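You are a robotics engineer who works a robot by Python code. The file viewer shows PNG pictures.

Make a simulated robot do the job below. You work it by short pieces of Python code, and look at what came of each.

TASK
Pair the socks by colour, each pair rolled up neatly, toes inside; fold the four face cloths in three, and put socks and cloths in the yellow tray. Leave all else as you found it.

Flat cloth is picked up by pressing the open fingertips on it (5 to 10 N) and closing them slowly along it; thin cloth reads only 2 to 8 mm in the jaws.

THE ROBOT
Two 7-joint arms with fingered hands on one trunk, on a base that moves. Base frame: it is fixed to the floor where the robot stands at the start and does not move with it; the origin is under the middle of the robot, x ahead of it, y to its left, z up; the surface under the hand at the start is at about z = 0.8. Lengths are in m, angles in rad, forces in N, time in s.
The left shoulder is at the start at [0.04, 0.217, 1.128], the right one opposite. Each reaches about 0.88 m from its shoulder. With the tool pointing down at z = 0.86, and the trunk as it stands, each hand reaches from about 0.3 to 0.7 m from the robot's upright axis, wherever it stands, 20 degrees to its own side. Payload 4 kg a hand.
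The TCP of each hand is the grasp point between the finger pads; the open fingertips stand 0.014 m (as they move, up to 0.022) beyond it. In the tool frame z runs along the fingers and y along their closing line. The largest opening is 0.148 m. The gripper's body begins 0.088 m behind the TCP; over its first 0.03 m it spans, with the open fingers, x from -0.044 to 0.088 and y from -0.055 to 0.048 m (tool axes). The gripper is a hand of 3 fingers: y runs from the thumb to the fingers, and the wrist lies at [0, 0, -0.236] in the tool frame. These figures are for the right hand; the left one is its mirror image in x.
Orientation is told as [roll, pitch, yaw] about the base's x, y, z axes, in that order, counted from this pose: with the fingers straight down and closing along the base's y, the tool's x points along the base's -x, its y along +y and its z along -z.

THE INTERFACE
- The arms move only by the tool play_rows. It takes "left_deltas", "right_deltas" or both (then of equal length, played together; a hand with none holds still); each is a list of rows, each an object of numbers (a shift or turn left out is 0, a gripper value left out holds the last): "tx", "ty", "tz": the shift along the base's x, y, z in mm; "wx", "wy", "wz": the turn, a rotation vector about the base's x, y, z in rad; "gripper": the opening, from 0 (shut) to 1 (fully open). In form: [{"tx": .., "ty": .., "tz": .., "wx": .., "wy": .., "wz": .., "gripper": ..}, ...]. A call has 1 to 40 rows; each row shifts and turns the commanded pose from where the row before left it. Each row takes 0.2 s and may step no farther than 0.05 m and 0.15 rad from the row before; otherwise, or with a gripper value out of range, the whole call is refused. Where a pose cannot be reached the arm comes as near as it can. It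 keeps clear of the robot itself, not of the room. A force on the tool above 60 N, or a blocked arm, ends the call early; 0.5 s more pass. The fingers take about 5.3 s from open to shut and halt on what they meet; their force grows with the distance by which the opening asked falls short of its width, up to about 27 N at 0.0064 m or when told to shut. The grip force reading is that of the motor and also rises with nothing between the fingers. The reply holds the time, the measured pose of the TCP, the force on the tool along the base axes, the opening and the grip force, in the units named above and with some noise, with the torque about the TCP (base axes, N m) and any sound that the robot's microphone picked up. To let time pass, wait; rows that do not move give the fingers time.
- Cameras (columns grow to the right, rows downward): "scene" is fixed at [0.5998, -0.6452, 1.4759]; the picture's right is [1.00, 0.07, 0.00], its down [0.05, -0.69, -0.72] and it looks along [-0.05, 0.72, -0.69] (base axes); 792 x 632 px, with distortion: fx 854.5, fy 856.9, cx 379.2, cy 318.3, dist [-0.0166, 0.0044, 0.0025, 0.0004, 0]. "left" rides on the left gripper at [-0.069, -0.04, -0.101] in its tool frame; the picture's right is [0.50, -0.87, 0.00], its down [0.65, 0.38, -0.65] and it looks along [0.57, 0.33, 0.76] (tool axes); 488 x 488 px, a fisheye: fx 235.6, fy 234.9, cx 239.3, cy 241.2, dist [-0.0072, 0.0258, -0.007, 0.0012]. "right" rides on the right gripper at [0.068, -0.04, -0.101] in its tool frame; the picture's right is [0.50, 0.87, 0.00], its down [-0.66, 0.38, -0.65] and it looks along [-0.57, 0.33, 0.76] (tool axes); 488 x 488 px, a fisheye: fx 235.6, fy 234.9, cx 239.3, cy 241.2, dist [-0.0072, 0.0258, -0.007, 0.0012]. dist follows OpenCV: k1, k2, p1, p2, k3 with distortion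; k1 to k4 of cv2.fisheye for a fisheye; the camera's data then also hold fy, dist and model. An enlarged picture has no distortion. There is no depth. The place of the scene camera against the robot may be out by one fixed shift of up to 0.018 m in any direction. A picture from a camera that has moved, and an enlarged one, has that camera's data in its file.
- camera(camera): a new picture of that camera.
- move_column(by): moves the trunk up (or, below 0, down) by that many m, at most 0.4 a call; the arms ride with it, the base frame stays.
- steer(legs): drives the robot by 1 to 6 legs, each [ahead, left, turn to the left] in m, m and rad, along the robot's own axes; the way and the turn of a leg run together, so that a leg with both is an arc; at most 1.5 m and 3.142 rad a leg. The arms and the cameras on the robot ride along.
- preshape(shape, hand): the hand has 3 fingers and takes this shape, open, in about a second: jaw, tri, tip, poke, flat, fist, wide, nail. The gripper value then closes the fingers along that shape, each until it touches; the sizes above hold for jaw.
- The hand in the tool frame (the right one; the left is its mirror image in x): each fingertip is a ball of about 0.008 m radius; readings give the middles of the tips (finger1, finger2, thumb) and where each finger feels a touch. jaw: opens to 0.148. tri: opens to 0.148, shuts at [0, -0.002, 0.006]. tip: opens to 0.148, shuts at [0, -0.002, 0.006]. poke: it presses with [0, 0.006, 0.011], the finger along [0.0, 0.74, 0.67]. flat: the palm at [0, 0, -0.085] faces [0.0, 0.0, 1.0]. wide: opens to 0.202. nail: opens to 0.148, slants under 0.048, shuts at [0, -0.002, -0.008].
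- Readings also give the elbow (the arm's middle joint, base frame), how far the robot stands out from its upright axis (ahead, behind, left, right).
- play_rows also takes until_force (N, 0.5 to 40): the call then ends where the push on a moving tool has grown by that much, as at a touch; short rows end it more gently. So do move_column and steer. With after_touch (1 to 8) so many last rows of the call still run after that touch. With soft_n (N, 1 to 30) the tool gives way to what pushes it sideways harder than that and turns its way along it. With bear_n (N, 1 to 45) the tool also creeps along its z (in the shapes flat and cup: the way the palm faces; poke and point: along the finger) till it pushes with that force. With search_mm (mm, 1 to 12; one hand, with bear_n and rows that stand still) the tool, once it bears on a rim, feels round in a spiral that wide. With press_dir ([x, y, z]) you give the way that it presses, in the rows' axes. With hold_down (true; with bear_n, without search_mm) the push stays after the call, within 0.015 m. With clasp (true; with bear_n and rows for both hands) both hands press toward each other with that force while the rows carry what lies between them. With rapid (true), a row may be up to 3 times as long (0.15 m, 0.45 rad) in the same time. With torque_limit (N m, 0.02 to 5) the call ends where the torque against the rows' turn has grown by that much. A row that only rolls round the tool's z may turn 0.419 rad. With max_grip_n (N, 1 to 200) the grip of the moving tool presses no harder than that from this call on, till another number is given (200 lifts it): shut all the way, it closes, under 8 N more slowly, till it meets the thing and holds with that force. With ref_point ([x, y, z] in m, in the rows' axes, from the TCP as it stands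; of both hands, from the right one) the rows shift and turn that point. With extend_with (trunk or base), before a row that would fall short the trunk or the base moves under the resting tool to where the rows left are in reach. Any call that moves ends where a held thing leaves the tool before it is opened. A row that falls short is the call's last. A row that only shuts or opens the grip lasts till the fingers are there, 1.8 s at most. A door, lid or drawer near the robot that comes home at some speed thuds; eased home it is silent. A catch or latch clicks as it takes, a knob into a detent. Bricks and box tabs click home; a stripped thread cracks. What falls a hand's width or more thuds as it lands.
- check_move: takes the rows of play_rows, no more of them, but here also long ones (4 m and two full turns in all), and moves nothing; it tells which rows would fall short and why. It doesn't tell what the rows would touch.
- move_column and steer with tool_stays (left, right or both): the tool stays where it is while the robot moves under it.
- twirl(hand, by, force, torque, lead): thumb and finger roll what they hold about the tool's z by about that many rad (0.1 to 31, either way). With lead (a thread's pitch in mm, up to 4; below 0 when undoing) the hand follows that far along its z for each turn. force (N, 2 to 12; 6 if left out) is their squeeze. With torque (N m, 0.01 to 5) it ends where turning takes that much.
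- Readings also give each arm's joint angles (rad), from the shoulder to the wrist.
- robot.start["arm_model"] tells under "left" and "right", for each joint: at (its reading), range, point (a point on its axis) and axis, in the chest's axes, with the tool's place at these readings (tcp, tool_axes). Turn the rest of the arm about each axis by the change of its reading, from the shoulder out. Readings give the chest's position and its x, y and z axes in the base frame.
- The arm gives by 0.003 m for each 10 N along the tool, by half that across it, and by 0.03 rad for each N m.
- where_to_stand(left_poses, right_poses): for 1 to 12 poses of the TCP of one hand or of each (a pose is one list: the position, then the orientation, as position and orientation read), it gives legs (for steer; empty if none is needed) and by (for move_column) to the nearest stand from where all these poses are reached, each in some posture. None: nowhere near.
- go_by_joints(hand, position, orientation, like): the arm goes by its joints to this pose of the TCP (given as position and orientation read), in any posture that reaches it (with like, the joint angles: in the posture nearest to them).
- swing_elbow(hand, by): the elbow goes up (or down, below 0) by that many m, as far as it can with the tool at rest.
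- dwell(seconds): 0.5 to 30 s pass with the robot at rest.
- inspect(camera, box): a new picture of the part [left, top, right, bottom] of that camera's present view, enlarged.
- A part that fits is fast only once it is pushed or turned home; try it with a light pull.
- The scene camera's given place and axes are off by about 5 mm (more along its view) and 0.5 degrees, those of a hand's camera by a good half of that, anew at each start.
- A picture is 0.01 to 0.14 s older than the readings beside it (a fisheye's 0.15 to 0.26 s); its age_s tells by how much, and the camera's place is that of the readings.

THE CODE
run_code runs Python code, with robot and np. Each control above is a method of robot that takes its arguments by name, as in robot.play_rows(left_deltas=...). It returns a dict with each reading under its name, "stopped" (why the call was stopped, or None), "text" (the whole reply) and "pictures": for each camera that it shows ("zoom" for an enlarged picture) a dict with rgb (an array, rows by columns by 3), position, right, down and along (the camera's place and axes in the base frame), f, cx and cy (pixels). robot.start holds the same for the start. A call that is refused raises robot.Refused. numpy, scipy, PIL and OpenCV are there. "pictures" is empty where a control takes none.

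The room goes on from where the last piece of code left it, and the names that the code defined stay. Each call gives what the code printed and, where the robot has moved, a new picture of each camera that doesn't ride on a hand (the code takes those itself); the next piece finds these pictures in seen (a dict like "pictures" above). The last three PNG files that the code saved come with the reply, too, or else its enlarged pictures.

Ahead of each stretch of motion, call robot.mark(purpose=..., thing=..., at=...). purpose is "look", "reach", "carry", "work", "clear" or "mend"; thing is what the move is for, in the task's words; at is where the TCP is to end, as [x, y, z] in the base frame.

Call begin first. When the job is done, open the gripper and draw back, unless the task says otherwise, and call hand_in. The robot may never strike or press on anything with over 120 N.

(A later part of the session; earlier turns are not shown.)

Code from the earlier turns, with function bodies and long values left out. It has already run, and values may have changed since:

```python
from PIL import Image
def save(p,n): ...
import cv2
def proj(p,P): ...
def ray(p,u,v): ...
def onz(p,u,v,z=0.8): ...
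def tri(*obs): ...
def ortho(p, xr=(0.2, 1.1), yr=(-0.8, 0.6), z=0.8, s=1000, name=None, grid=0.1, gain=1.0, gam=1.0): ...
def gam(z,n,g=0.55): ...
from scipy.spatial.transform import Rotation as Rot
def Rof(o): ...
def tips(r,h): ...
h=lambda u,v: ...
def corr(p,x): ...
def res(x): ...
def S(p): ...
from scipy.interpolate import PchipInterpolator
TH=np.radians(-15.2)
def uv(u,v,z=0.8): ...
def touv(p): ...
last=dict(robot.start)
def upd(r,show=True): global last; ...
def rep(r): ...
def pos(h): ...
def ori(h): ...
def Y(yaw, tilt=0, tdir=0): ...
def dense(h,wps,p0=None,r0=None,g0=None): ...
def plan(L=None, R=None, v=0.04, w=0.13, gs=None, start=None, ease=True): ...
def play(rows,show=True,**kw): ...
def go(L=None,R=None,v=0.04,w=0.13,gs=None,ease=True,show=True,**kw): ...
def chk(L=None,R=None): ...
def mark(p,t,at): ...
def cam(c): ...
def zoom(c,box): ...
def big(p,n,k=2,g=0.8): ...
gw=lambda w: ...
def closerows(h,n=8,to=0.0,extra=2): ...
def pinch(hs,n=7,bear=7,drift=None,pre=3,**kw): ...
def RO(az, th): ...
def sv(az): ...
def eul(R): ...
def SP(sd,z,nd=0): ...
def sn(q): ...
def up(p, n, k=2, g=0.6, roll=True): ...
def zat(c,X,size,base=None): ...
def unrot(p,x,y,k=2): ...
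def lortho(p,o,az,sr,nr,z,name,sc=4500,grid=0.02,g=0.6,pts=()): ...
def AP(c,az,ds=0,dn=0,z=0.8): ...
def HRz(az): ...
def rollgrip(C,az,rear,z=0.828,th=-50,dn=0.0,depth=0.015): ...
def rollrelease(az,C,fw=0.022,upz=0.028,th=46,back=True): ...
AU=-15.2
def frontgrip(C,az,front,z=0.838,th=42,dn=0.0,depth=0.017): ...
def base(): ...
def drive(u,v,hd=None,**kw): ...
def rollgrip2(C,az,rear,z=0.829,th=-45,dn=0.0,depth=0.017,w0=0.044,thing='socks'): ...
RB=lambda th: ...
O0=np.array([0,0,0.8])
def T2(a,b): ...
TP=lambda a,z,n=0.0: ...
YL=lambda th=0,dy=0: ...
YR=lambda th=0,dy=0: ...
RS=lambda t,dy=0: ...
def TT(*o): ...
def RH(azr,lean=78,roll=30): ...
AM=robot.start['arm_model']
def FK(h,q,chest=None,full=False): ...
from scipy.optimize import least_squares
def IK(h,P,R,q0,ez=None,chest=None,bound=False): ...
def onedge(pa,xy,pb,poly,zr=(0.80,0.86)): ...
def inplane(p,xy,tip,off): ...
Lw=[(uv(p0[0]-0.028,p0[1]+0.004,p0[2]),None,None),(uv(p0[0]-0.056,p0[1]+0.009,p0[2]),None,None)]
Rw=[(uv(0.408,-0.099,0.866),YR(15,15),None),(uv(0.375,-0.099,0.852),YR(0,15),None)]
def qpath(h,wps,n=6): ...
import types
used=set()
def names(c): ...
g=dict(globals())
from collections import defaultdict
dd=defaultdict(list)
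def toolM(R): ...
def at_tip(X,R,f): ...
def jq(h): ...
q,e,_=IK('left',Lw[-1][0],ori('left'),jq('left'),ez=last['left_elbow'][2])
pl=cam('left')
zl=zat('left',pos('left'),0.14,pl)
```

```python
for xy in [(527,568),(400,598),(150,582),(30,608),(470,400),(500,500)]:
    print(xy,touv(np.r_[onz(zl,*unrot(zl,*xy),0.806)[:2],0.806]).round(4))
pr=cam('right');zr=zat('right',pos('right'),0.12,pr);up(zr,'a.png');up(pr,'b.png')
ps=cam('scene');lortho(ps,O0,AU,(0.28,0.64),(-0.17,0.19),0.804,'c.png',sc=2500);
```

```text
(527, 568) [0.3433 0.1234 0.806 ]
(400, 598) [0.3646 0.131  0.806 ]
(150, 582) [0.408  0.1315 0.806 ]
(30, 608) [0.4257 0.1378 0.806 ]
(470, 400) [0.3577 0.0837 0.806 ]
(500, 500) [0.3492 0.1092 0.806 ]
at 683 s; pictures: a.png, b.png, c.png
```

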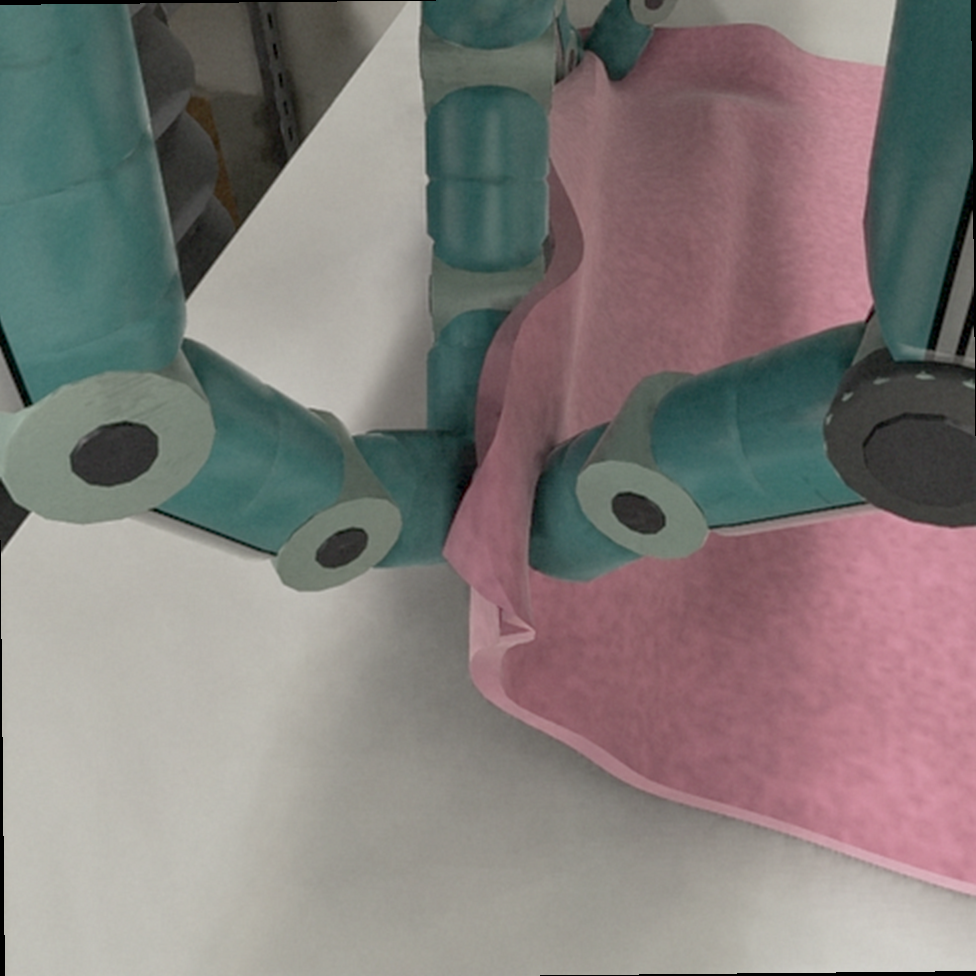

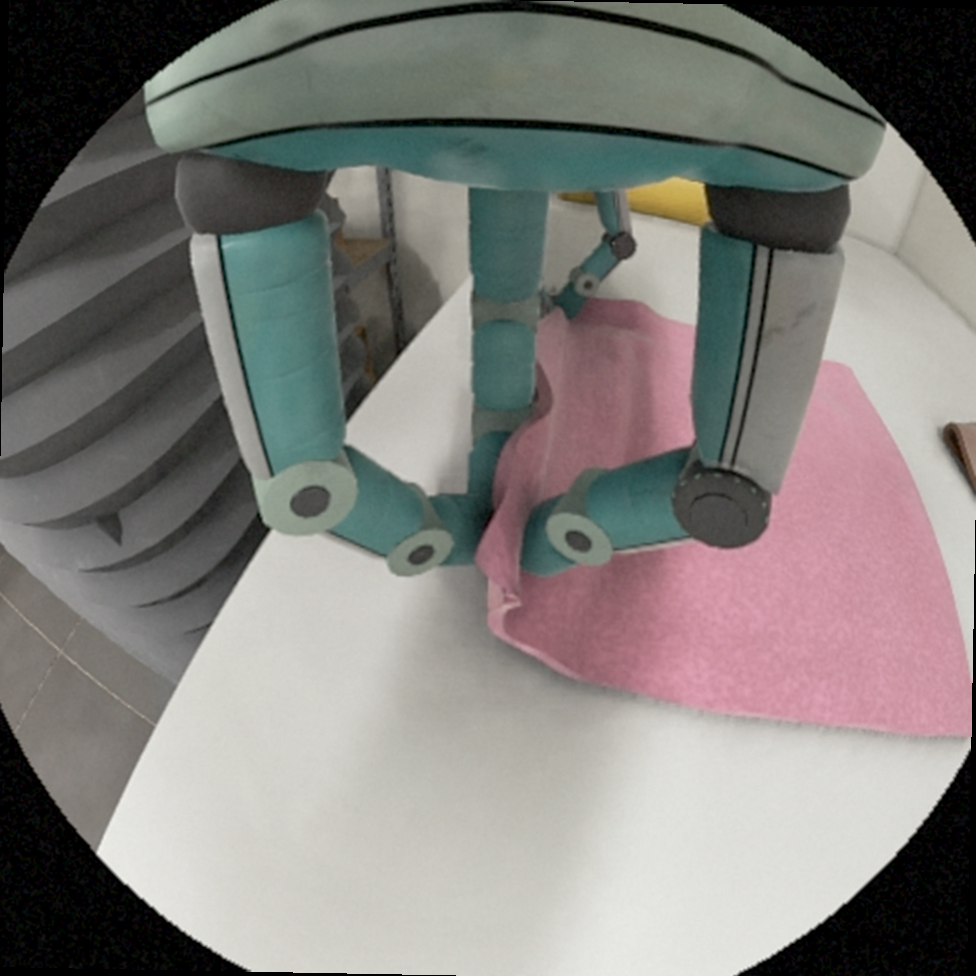

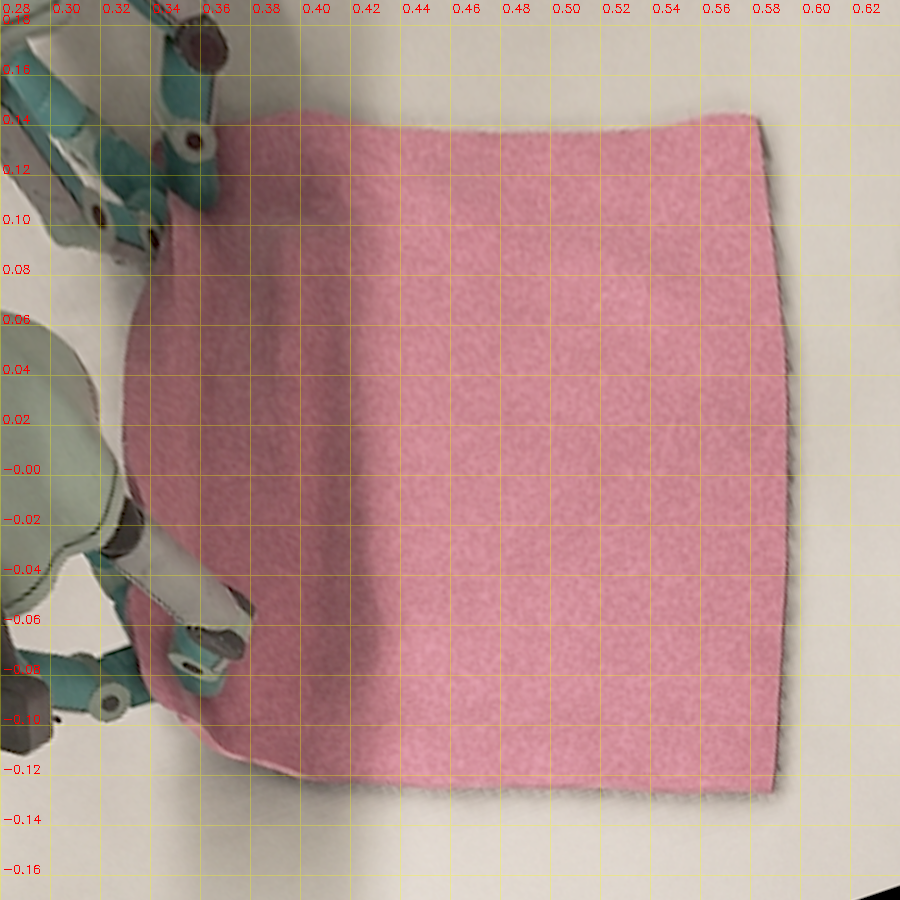

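```python
zt_=zat('scene',uv(0.47,0.63,0.82),0.40,ps);big(zt_,'a.png',1.5,0.7)
lortho(zt_,O0,AU,(0.26,0.68),(0.44,0.84),0.805,'b.png',sc=2400);
lortho(zt_,O0,AU,(0.26,0.68),(0.44,0.84),0.858,'c.png',sc=2400);
```

```text
at 683 s; pictures: a.png, b.png, c.png
```

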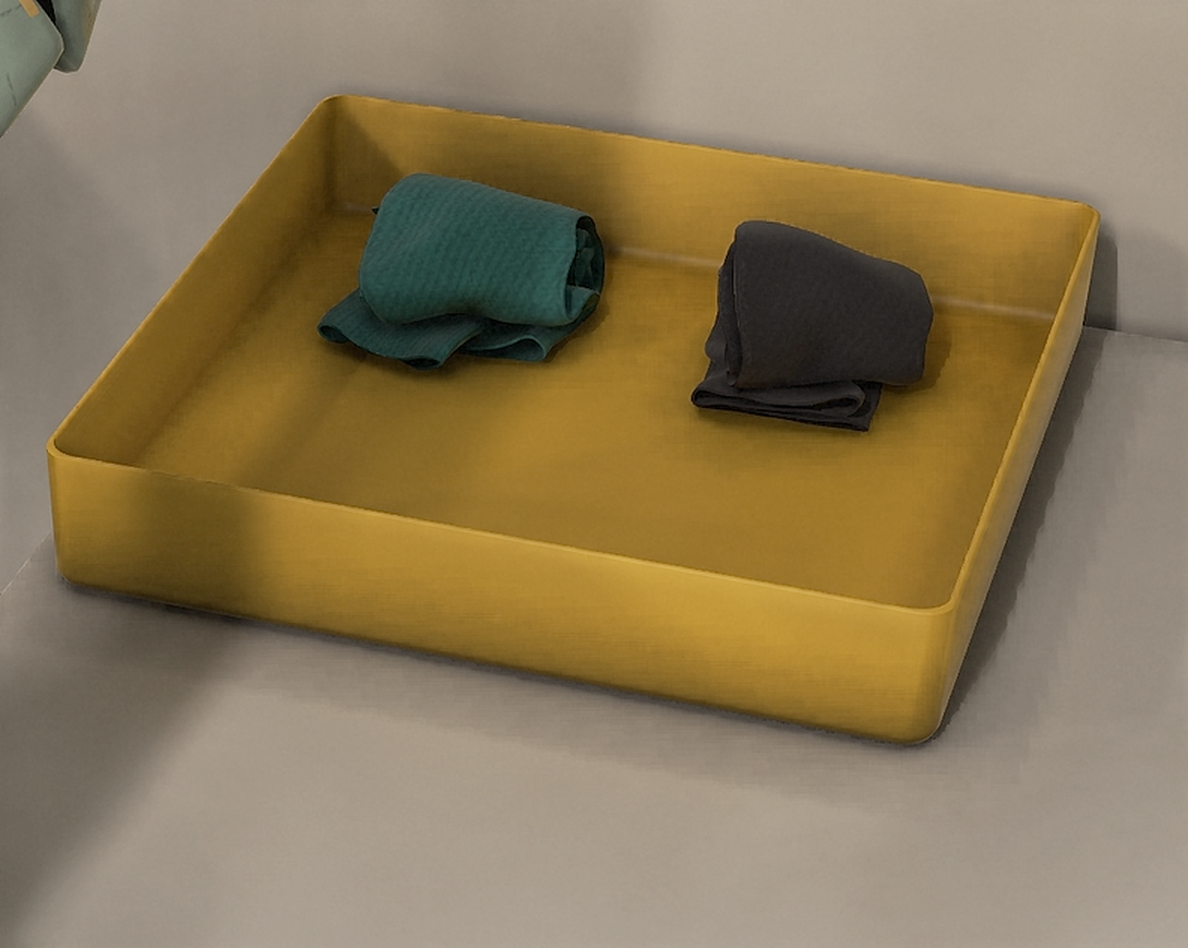

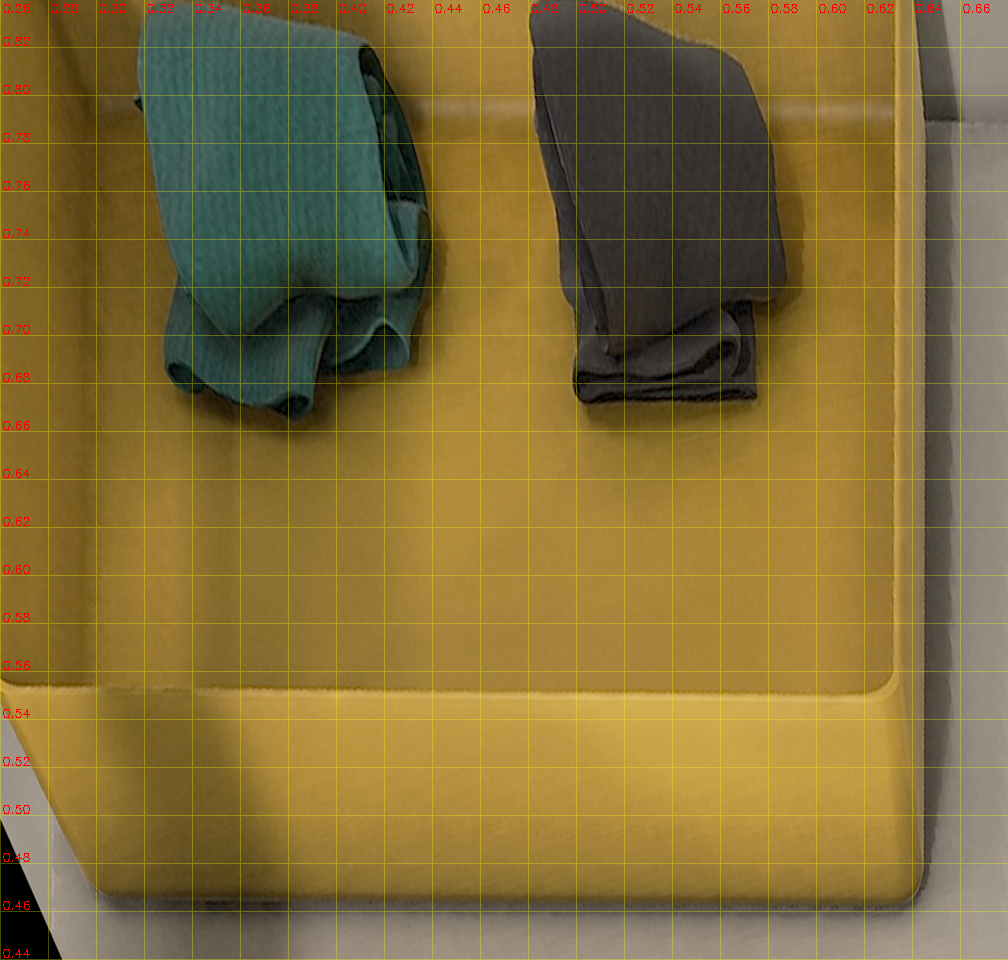

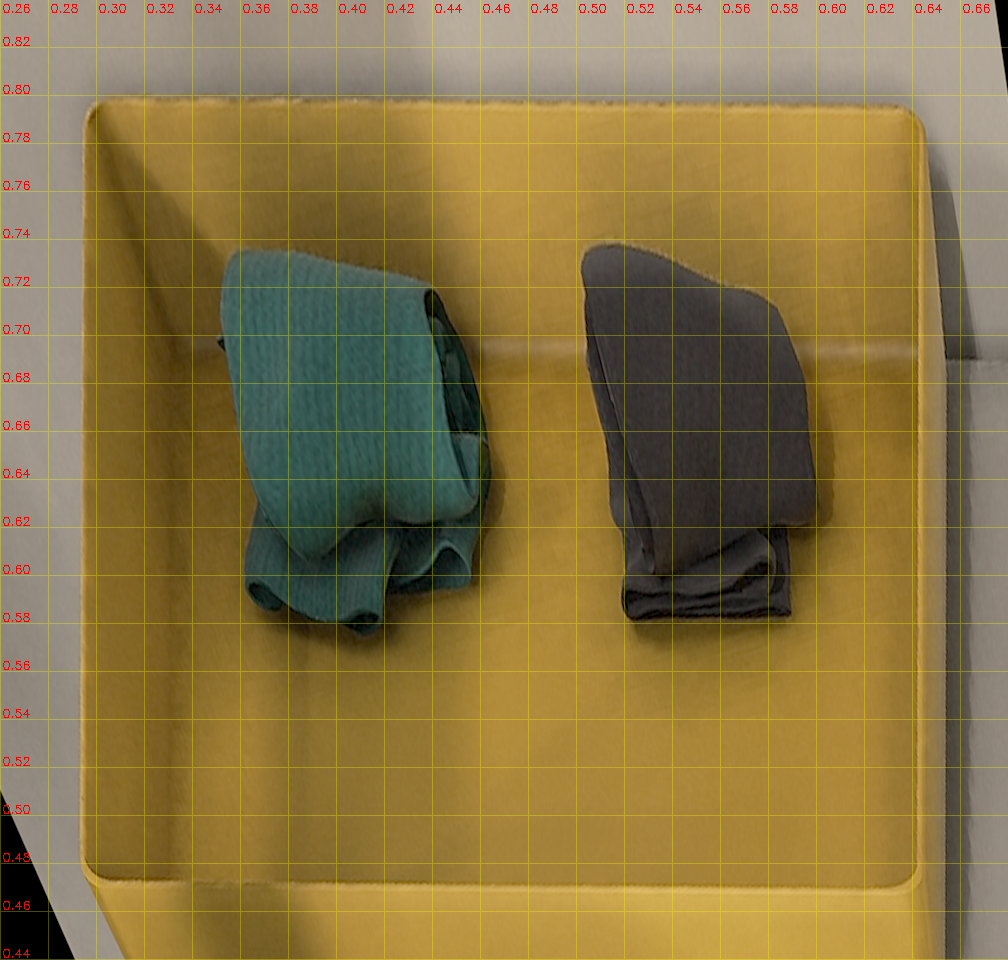

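```python
def chest_at(u,v,hd,dz=0):
    a=TH+np.radians(hd);c=uv(u,v,1.126+dz)+0.006*np.array([np.cos(a),np.sin(a),0])
    return c,Rot.from_euler('z',a).as_matrix()
RZ=lambda d:Rot.from_euler('z',d,degrees=True)
TL=lambda th,dy=-5: RZ(90)*YL(th,dy)
TR=lambda th,dy=15: RZ(90)*YR(th,dy)
UC=0.47;HS=0.104
keyp=[(0.66,1.14,-15),(0.65,1.06,-15),(0.56,0.98,-15),(0.69,0.90,0),(0.585,0.835,-20),(0.55,0.88,-25),(0.49,0.98,-10),(0.51,0.85,-10)]
RG={h:np.array(AM[h]['range']) for h in('left','right')}
def ikm(h,P,R,q0,chest,ez):
    M=toolM(R);rg=RG[h]
    def f(q):
        p,a,pts=FK(h,q,chest,True)
        mg=np.minimum(q-rg[:,0],rg[:,1]-q)
        return np.r_[(p-P)*20,Rot.from_matrix(a@M.T).as_rotvec()*4,(q-q0)*0.01,(pts[3][2]-ez)*0.5,np.maximum(0,0.4-mg)*0.3]
    r=least_squares(f,q0,max_nfev=40);p,a,pts=FK(h,r.x,chest,True)
    return r.x,np.linalg.norm(p-P),pts,np.minimum(r.x-rg[:,0],rg[:,1]-r.x)
import time
t_=time.time()
for (bv,hd,dz) in [(0.15,45,0.1),(0.22,45,0.1),(0.15,60,0.1),(0.22,60,0.1),(0.15,75,0.1),(0.22,75,0.1),(0.22,60,0.0),(0.22,60,0.2)]:
    ch=chest_at(-0.005,bv,hd,dz);s_=''
    for h,uu,Rf in(('left',UC-HS,TL),('right',UC+HS,TR)):
        q=jq(h);mm=[];ev=[];er=[];qs=[]
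        for vv,zz,th in keyp:
            q,e,pts,mg=ikm(h,uv(uu,vv,zz),Rf(th),q,ch,ch[0][2]);mm.append(mg);ev.append(touv(pts[3]));er.append(e);qs.append(q)
        mm=np.array(mm);ev=np.array(ev)
        s_+=f' | {h[0]} mg {mm.min(0).round(2)} e {max(er):.3f} elb u {ev[:,0].min():.2f}..{ev[:,0].max():.2f} v {ev[:,1].min():.2f}..{ev[:,1].max():.2f} z {ev[:,2].min():.2f}\n'
    print(bv,hd,dz,'\n'+s_,end='')
print(time.time()-t_)
```

```text
0.15 45 0.1 
 | l mg [1.17 0.39 0.39 0.75 0.38 0.62 0.72] e 0.000 elb u 0.09..0.15 v 0.57..0.62 z 1.21
 | r mg [1.25 0.24 0.39 0.16 0.4  1.15 2.26] e 0.061 elb u 0.36..0.51 v 0.18..0.34 z 1.14
0.22 45 0.1 
 | l mg [1.17 0.32 0.46 0.93 0.38 0.54 0.63] e 0.000 elb u 0.10..0.17 v 0.62..0.69 z 1.19
 | r mg [1.23 0.29 0.39 0.17 0.4  0.92 2.12] e 0.033 elb u 0.38..0.54 v 0.17..0.40 z 1.18
0.15 60 0.1 
 | l mg [1.17 0.09 0.67 0.19 0.38 0.73 1.05] e 0.012 elb u 0.09..0.12 v 0.51..0.55 z 1.14
 | r mg [1.23 0.5  0.39 0.17 0.4  0.93 2.18] e 0.034 elb u 0.39..0.56 v 0.17..0.39 z 1.18
0.22 60 0.1 
 | l mg [1.16 0.04 0.65 0.52 0.36 0.64 0.92] e 0.000 elb u 0.09..0.13 v 0.57..0.62 z 1.14
 | r mg [1.32 0.57 0.4  0.19 0.39 0.75 2.31] e 0.008 elb u 0.41..0.57 v 0.17..0.44 z 1.18
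0.15 75 0.1 
 | l mg [ 1.07 -0.28  0.62  0.17  0.36  0.93  1.29] e 0.036 elb u 0.08..0.10 v 0.42..0.47 z 1.13
 | r mg [1.3  0.8  0.4  0.19 0.39 0.76 2.34] e 0.010 elb u 0.42..0.58 v 0.17..0.44 z 1.18
0.22 75 0.1 
 | l mg [ 1.09 -0.27  0.66  0.19  0.34  0.83  1.13] e 0.018 elb u 0.09..0.10 v 0.50..0.54 z 1.13
 | r mg [1.2  1.09 0.4  0.64 0.4  0.66 2.51] e 0.000 elb u 0.50..0.58 v 0.17..0.43 z 1.21
0.22 60 0.0 
 | l mg [0.97 0.07 0.81 0.55 0.37 0.49 1.04] e 0.001 elb u 0.09..0.12 v 0.55..0.61 z 1.10
 | r mg [1.08 0.58 0.74 0.21 0.39 0.6  2.16] e 0.005 elb u 0.42..0.57 v 0.17..0.44 z 1.12
0.22 60 0.2 
 | l mg [ 1.33 -0.02  0.51  0.24  0.35  0.81  0.87] e 0.006 elb u 0.09..0.13 v 0.54..0.62 z 1.18
 | r mg [1.33 0.55 0.38 0.18 0.66 1.1  2.41] e 0.018 elb u 0.40..0.57 v 0.19..0.44 z 1.22
4.246285438537598
at 683 s; pictures: none, as the robot has not moved
```

```python
for (bv,hd,dz) in [(0.25,52,0.06),(0.25,57,0.06),(0.28,55,0.06),(0.28,60,0.06)]:
    ch=chest_at(-0.005,bv,hd,dz);print(bv,hd,dz)
    for h,uu,Rf in(('left',UC-HS,TL),('right',UC+HS,TR)):
        q=jq(h)
        for vv,zz,th in keyp:
            q,e,pts,mg=ikm(h,uv(uu,vv,zz),Rf(th),q,ch,ch[0][2])
            if bv==0.25 and hd==57 or mg.min()<0.25 or touv(pts[3])[1]>0.67: print('  ',h[0],(vv,zz,th),q.round(2),round(e,3),mg.min().round(2),touv(pts[3]).round(2))
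```

```text
0.25 52 0.06
   l (0.65, 1.06, -15) [ 1.73 -0.03 -1.49  1.28 -2.48  2.25  1.58] 0.0 0.37 [0.1  0.67 1.25]
   l (0.69, 0.9, 0) [ 1.57  0.02 -1.78  1.06 -1.96  1.66  1.62] 0.0 0.43 [0.09 0.69 1.18]
   l (0.585, 0.835, -20) [ 1.45 -0.16 -1.87  1.36 -2.47  1.8   2.14] 0.0 0.24 [0.14 0.64 1.14]
   l (0.55, 0.88, -25) [ 1.55 -0.25 -1.86  1.44 -2.49  1.95  2.19] 0.0 0.16 [0.16 0.62 1.17]
   l (0.49, 0.98, -10) [ 1.6  -0.21 -1.52  1.48 -2.42  2.16  2.03] 0.0 0.19 [0.15 0.63 1.2 ]
   l (0.51, 0.85, -10) [ 1.45 -0.2  -1.78  1.42 -2.35  1.8   2.19] 0.0 0.2 [0.14 0.63 1.14]
   r (0.69, 0.9, 0) [ 1.52  0.04 -1.96  0.23 -1.71  1.67 -0.74] 0.008 0.19 [0.41 0.44 1.16]
0.25 57 0.06
   l (0.66, 1.14, -15) [ 1.88 -0.18 -1.44  1.01 -2.48  2.34  1.31] 0.0 0.23 [0.1  0.63 1.3 ]
   l (0.65, 1.06, -15) [ 1.74 -0.14 -1.48  1.17 -2.48  2.22  1.52] 0.0 0.26 [0.1  0.65 1.25]
   l (0.56, 0.98, -15) [ 1.62 -0.23 -1.57  1.37 -2.47  2.13  1.86] 0.0 0.17 [0.12 0.63 1.21]
   l (0.69, 0.9, 0) [ 1.52 -0.11 -1.69  0.91 -2.07  1.75  1.49] 0.0 0.29 [0.09 0.67 1.17]
   l (0.585, 0.835, -20) [ 1.44 -0.26 -1.86  1.27 -2.48  1.8   2.06] 0.0 0.14 [0.12 0.62 1.13]
   l (0.55, 0.88, -25) [ 1.53 -0.34 -1.85  1.36 -2.5   1.94  2.13] 0.0 0.06 [0.14 0.6  1.17]
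   l (0.49, 0.98, -10) [ 1.6  -0.31 -1.53  1.4  -2.41  2.13  1.98] 0.0 0.09 [0.14 0.61 1.2 ]
   l (0.51, 0.85, -10) [ 1.41 -0.29 -1.74  1.34 -2.41  1.84  2.09] 0.0 0.11 [0.13 0.61 1.13]
   r (0.66, 1.14, -15) [ 1.72  0.51 -1.19  0.95 -2.47  2.2  -0.66] 0.0 0.39 [0.51 0.35 1.25]
   r (0.65, 1.06, -15) [ 1.54  0.6  -1.13  1.15 -2.46  2.08 -0.51] 0.0 0.4 [0.53 0.33 1.19]
   r (0.56, 0.98, -15) [ 1.54  0.93 -1.46  1.57 -2.11  1.68 -0.18] 0.0 0.75 [0.56 0.22 1.18]
   r (0.69, 0.9, 0) [ 1.55  0.18 -2.    0.34 -1.68  1.69 -0.7 ] 0.001 0.3 [0.43 0.45 1.17]
   r (0.585, 0.835, -20) [ 1.61  0.82 -2.1   1.46 -1.72  0.86  0.09] 0.0 0.47 [0.55 0.26 1.18]
   r (0.55, 0.88, -25) [ 1.62  1.01 -1.96  1.67 -1.87  0.93  0.12] 0.0 0.61 [0.56 0.19 1.19]
   r (0.49, 0.98, -10) [ 1.57  1.06 -1.5   1.72 -2.12  1.78 -0.21] 0.0 0.74 [0.57 0.17 1.19]
   r (0.51, 0.85, -10) [ 1.6   0.95 -1.97  1.61 -1.91  1.21  0.01] 0.0 0.6 [0.56 0.21 1.18]
0.28 55 0.06
   l (0.65, 1.06, -15) [ 1.74 -0.13 -1.48  1.27 -2.48  2.25  1.61] 0.0 0.28 [0.11 0.68 1.25]
   l (0.56, 0.98, -15) [ 1.62 -0.24 -1.57  1.43 -2.47  2.16  1.94] 0.0 0.16 [0.13 0.66 1.21]
   l (0.69, 0.9, 0) [ 1.54 -0.05 -1.72  1.08 -2.04  1.71  1.65] 0.0 0.35 [0.09 0.71 1.17]
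   l (0.585, 0.835, -20) [ 1.44 -0.27 -1.87  1.34 -2.48  1.83  2.15] 0.0 0.14 [0.14 0.65 1.14]
   l (0.55, 0.88, -25) [ 1.54 -0.35 -1.85  1.4  -2.5   1.97  2.19] 0.0 0.05 [0.16 0.62 1.17]
   l (0.49, 0.98, -10) [ 1.61 -0.32 -1.53  1.44 -2.4   2.15  2.06] 0.0 0.08 [0.15 0.63 1.2 ]
   l (0.51, 0.85, -10) [ 1.4  -0.3  -1.74  1.39 -2.42  1.87  2.17] 0.0 0.1 [0.14 0.63 1.13]
0.28 60 0.06
   l (0.66, 1.14, -15) [ 1.89 -0.26 -1.42  1.01 -2.47  2.35  1.34] 0.0 0.14 [0.1  0.64 1.3 ]
   l (0.65, 1.06, -15) [ 1.74 -0.24 -1.47  1.17 -2.47  2.22  1.55] 0.0 0.16 [0.1  0.66 1.25]
   l (0.56, 0.98, -15) [ 1.62 -0.33 -1.56  1.34 -2.47  2.14  1.88] 0.0 0.07 [0.12 0.64 1.21]
   l (0.69, 0.9, 0) [ 1.51 -0.18 -1.66  0.93 -2.12  1.77  1.53] 0.0 0.22 [0.09 0.68 1.16]
   l (0.585, 0.835, -20) [ 1.42 -0.36 -1.86  1.25 -2.49  1.82  2.07] 0.0 0.04 [0.13 0.63 1.13]
   l (0.55, 0.88, -25) [ 1.52 -0.44 -1.85  1.33 -2.51  1.96  2.13] 0.0 -0.04 [0.14 0.61 1.17]
   l (0.49, 0.98, -10) [ 1.61 -0.42 -1.53  1.37 -2.39  2.12  2.01] 0.0 -0.01 [0.14 0.61 1.2 ]
   l (0.51, 0.85, -10) [ 1.38 -0.39 -1.72  1.31 -2.46  1.89  2.08] 0.0 0.01 [0.13 0.62 1.12]
at 683 s; pictures: none, as the robot has not moved
```

```python
def sim2d(path,c=0.016,Lg=0.262,N=22,mu=0.6,mus=0.7,hy=0.0,speed=0.08,dt=0.002,th=0.004,floor=None,snap=None):
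    # path: list of (x,z,lean deg; + = wrist toward +x). node 0 in the grip
    ds=Lg/N;g=9.81;B=g*c**3
    path=np.array(path,float);seg=np.linalg.norm(np.diff(path[:,:2],axis=0),axis=1);tt=np.r_[0,np.cumsum(np.maximum(seg/speed,0.15))]
    pf=PchipInterpolator(tt,path)
    x=np.c_[np.full(N+1,path[0,0]),path[0,1]-ds*np.arange(N+1)];vel=np.zeros_like(x)
    w=np.ones(N+1);w[0]=0;rest=np.zeros(N);out=[];k=0
    I,J=np.meshgrid(np.arange(N+1),np.arange(N),indexing='ij');far=(I<J-1)|(I>J+2)
    for t in np.arange(0,tt[-1]+0.4,dt):
        hx,hz,ln=pf(min(t,tt[-1]));a0=np.radians(ln)
        d=np.diff(x,axis=0);an=np.arctan2(d[:,1],d[:,0]);ang=np.r_[np.arctan2(-np.cos(a0),-np.sin(a0)),an]
        kk=(np.diff(ang)+np.pi)%(2*np.pi)-np.pi
        ky=hy*ds  # friction element
        rest=np.clip(rest,kk-ky,kk+ky) if hy else rest
        Mo=B*(kk+(kk-rest)*(1.0 if hy else 0))/ds
        tq=-Mo+np.r_[Mo[1:],0];nrm=np.c_[-d[:,1],d[:,0]]/ds**2
        F=np.zeros_like(x);F[1:]+=tq[:,None]*nrm;F[:-1]-=tq[:,None]*nrm
        vel+=dt*(F/ds+[0,-g]);vel*=1-6*dt
        xo=x.copy();x=x+dt*vel;x[0]=hx,hz
        for it in range(6):
            for par in(0,1):
                i=np.arange(par,N,2);e=x[i+1]-x[i];l=np.linalg.norm(e,axis=1);cc=((l-ds)/l/(w[i]+w[i+1]))[:,None]*e
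                x[i]+=w[i,None]*cc;x[i+1]-=w[i+1,None]*cc
            if it%2:
                e=np.diff(x,axis=0);rr=x[:,None]-x[None,:-1];s_=np.clip((rr*e[None]).sum(-1)/ds**2,0,1);dv=rr-s_[...,None]*e[None];di=np.linalg.norm(dv,axis=-1)
                di[~far]=1
                for i in np.nonzero(di.min(1)<th)[0]:
                    j=di[i].argmin();n=dv[i,j]/di[i,j];pen=th-di[i,j];s1=s_[i,j];tg=np.array([-n[1],n[0]])
                    rel=((x[i]-xo[i])-(1-s1)*(x[j]-xo[j])-s1*(x[j+1]-xo[j+1]))@tg
                    co=(pen*n-np.clip(rel,-mus*pen,mus*pen)*tg)/(w[i]+w[j]*(1-s1)**2+w[j+1]*s1**2+1e-9)*0.7
                    x[i]+=w[i]*co;x[j]-=w[j]*(1-s1)*co;x[j+1]-=w[j+1]*s1*co
            pen=np.maximum(0,th/2-x[:,1]);x[:,1]+=pen;x[:,0]-=np.clip(x[:,0]-xo[:,0],-mu*pen,mu*pen)
        vel=(x-xo)/dt
        if k<len(tt) and t>=tt[k]: out.append(x.copy());k+=1
    out.append(x.copy());return out
def draw2d(res,name,sc=2200):
    ims=[]
    for lab,out in res:
        im=np.full((int(0.29*sc),int(0.17*sc),3),255,np.uint8)
        for xx in(0,0.09): cv2.line(im,(int((xx+0.04)*sc),0),(int((xx+0.04)*sc),im.shape[0]),(200,200,200),1)
        for i,x in enumerate(out):
            col=tuple(int(v) for v in cv2.applyColorMap(np.uint8([[255*i/len(out)]]),cv2.COLORMAP_JET)[0,0]) if i<len(out)-1 else (0,0,0)
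            cv2.polylines(im,[np.int32(np.c_[(x[:,0]+0.04)*sc,(0.285-x[:,1])*sc])],False,col,2 if i==len(out)-1 else 1,cv2.LINE_AA)
        cv2.putText(im,lab,(5,15),0,0.5,(0,0,0),1);ims.append(im)
    Image.fromarray(np.hstack(ims)).save(name)
pth=[(0.09,0.275,-10),(0.085,0.262,-10),(0.045,0.24,-10),(0.0,0.20,-10),(-0.012,0.175,-10),(0.02,0.165,-5),(0.075,0.135,0),(0.105,0.10,0),(0.105,0.08,0),(0.06,0.068,-15),(0.02,0.04,-25),(0.012,0.025,-25)]
t_=time.time()
res=[(f'c{c} hy{hy}',sim2d(pth,c=c,hy=hy)) for c,hy in[(0.012,0),(0.018,0),(0.014,30)]]
print(time.time()-t_);draw2d(res,'a.png')
```

```text
10.940140724182129
at 683 s; pictures: a.png
```

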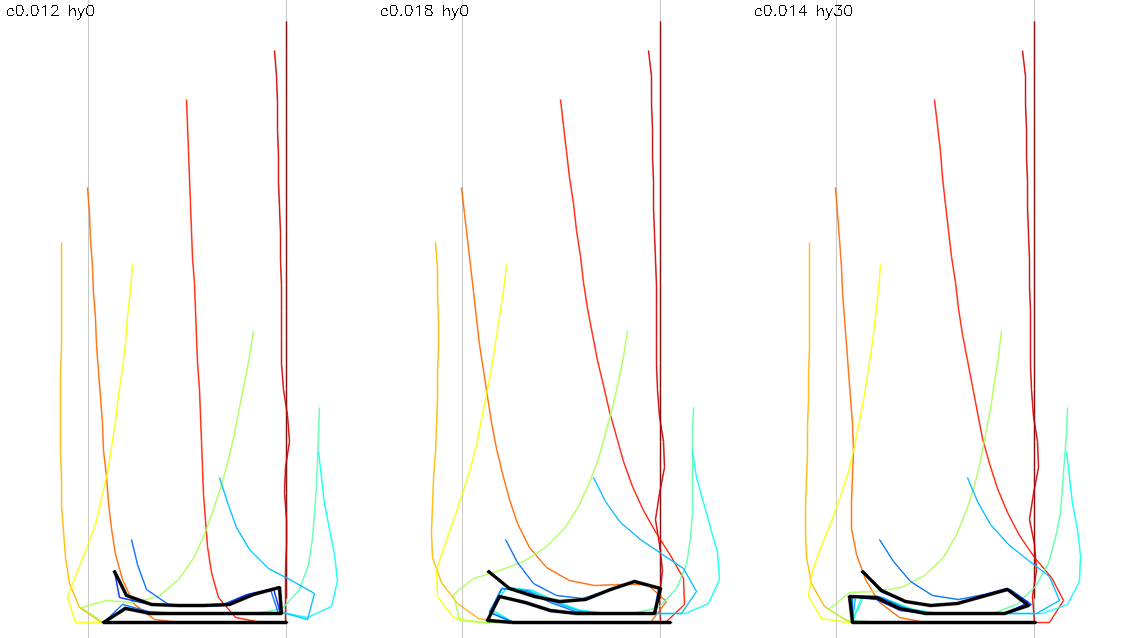

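```python
Lw=[(uv(0.362,0.107,0.835),YL(-3,-3),None),(uv(0.385,0.107,0.868),YL(-5,-4),None)]
Rw=[(uv(0.378,-0.099,0.858),YR(-2,15),None),(uv(0.39,-0.099,0.872),YR(-5,15),None)]
mark('carry','pink face cloth',Lw[-1][0])
go(L=Lw,R=Rw,v=0.02)
pl=cam('left');zl=zat('left',pos('left'),0.12,pl);up(zl,'a.png');up(pl,'b.png')
```

```text
t=684.8 stop=None
 l p=[0.3983, 0.0047, 0.866] o=[-0.08, 0.03, 1.76] F=[-0.5, -0.8, 0.1] w=0.0155 gf=12.1
 r p=[0.35, -0.198, 0.8719] o=[-0.08, -0.02, 1.04] F=[0.5, -0.4, 0.1] w=0.0153 gf=27.0 | left joints allow a turn about the tool's z of: [4.887, -1.92] ; right joints allow a turn about the tool's z of: [2.094, -4.712]
at 685 s; pictures: scene, a.png, b.png
```

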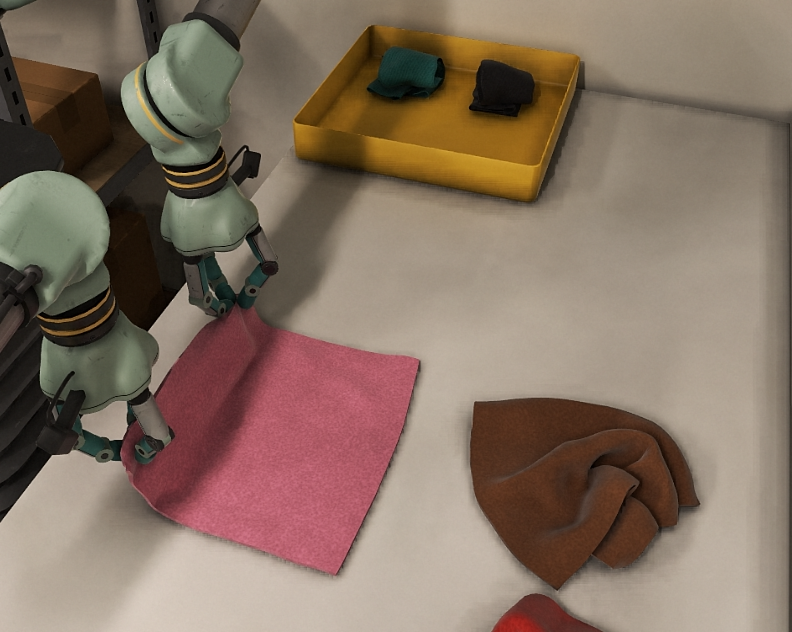

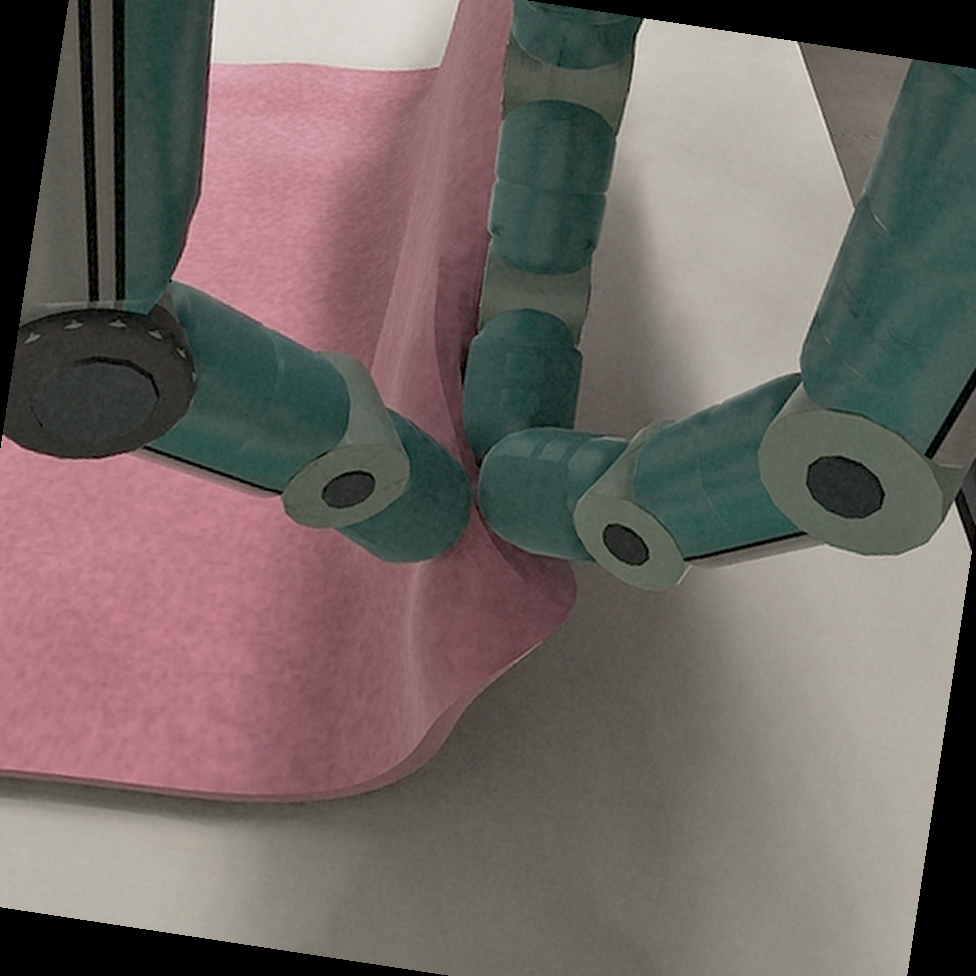

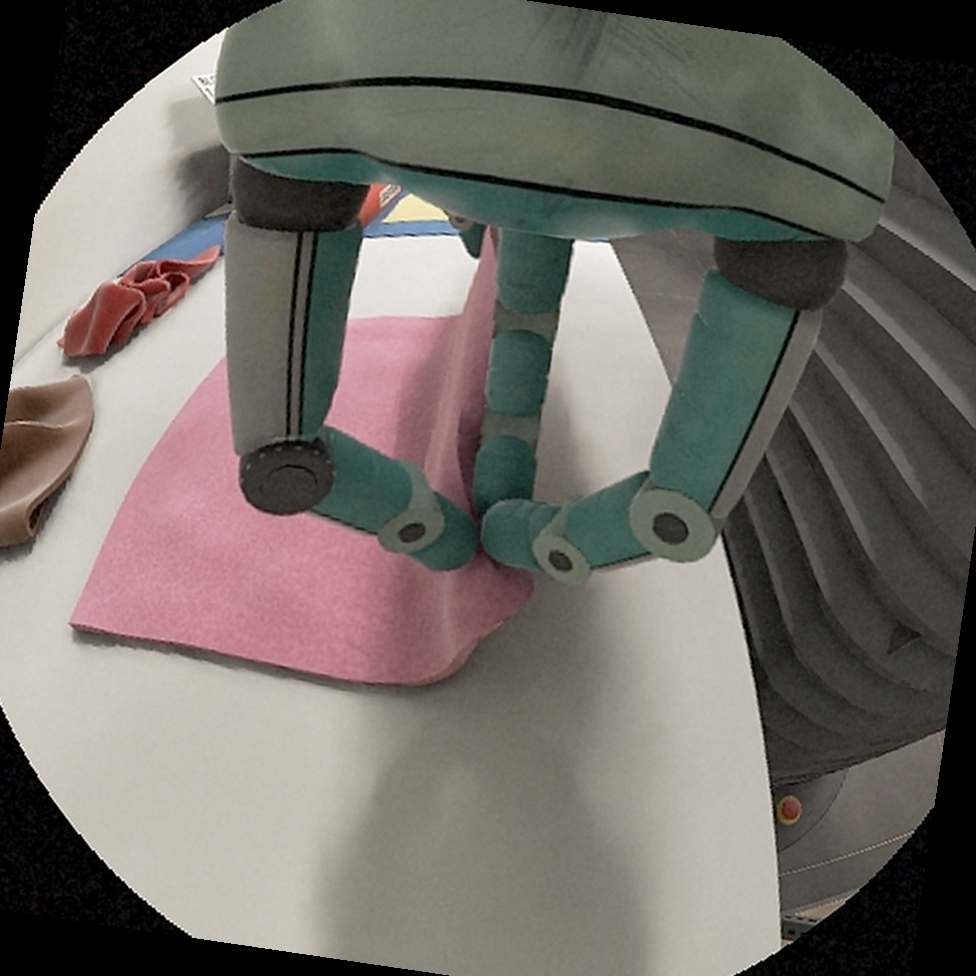

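```python
def both(pts,vl=0.107,vr=-0.101,dzl=0.006,dyl=-4,dyr=15):
    return [(uv(u,vl,z+dzl),YL(th,dyl),None) for u,z,th in pts],[(uv(u,vr,z),YR(th,dyr),None) for u,z,th in pts]
Lw,Rw=both([(0.44,0.915,-10),(0.505,0.975,-14)])
chk(Lw,Rw)
mark('carry','pink face cloth',Lw[-1][0])
go(L=Lw,R=Rw,v=0.025)
pl=cam('left');pr=cam('right');ps=cam('scene');up(pl,'a.png');up(pr,'b.png')
zs=zat('scene',uv(0.53,0.0,0.88),0.32,ps);big(zs,'c.png',1.3)
```

```text
every row is in reach
left fingertips at the last pose, as now bent (base frame): [[0.513, -0.026, 0.978], [0.513, -0.037, 0.978], [0.53, -0.027, 0.98]]
right fingertips at the last pose, as now bent (base frame): [[0.455, -0.233, 0.973], [0.46, -0.224, 0.974], [0.471, -0.235, 0.975]]
t=687.3 stop=None
 l p=[0.5153, -0.0294, 0.9819] o=[-0.22, 0.11, 1.74] F=[-0.5, 0.3, -0.7] w=0.0144 gf=11.8
 r p=[0.4613, -0.2299, 0.9749] o=[-0.24, -0.06, 1.05] F=[1.2, -1.1, -0.3] w=0.0153 gf=26.8 | left joints allow a turn about the tool's z of: [4.363, -2.269] ; right joints allow a turn about the tool's z of: [2.443, -4.189]
at 688 s; pictures: scene, a.png, b.png, c.png
```

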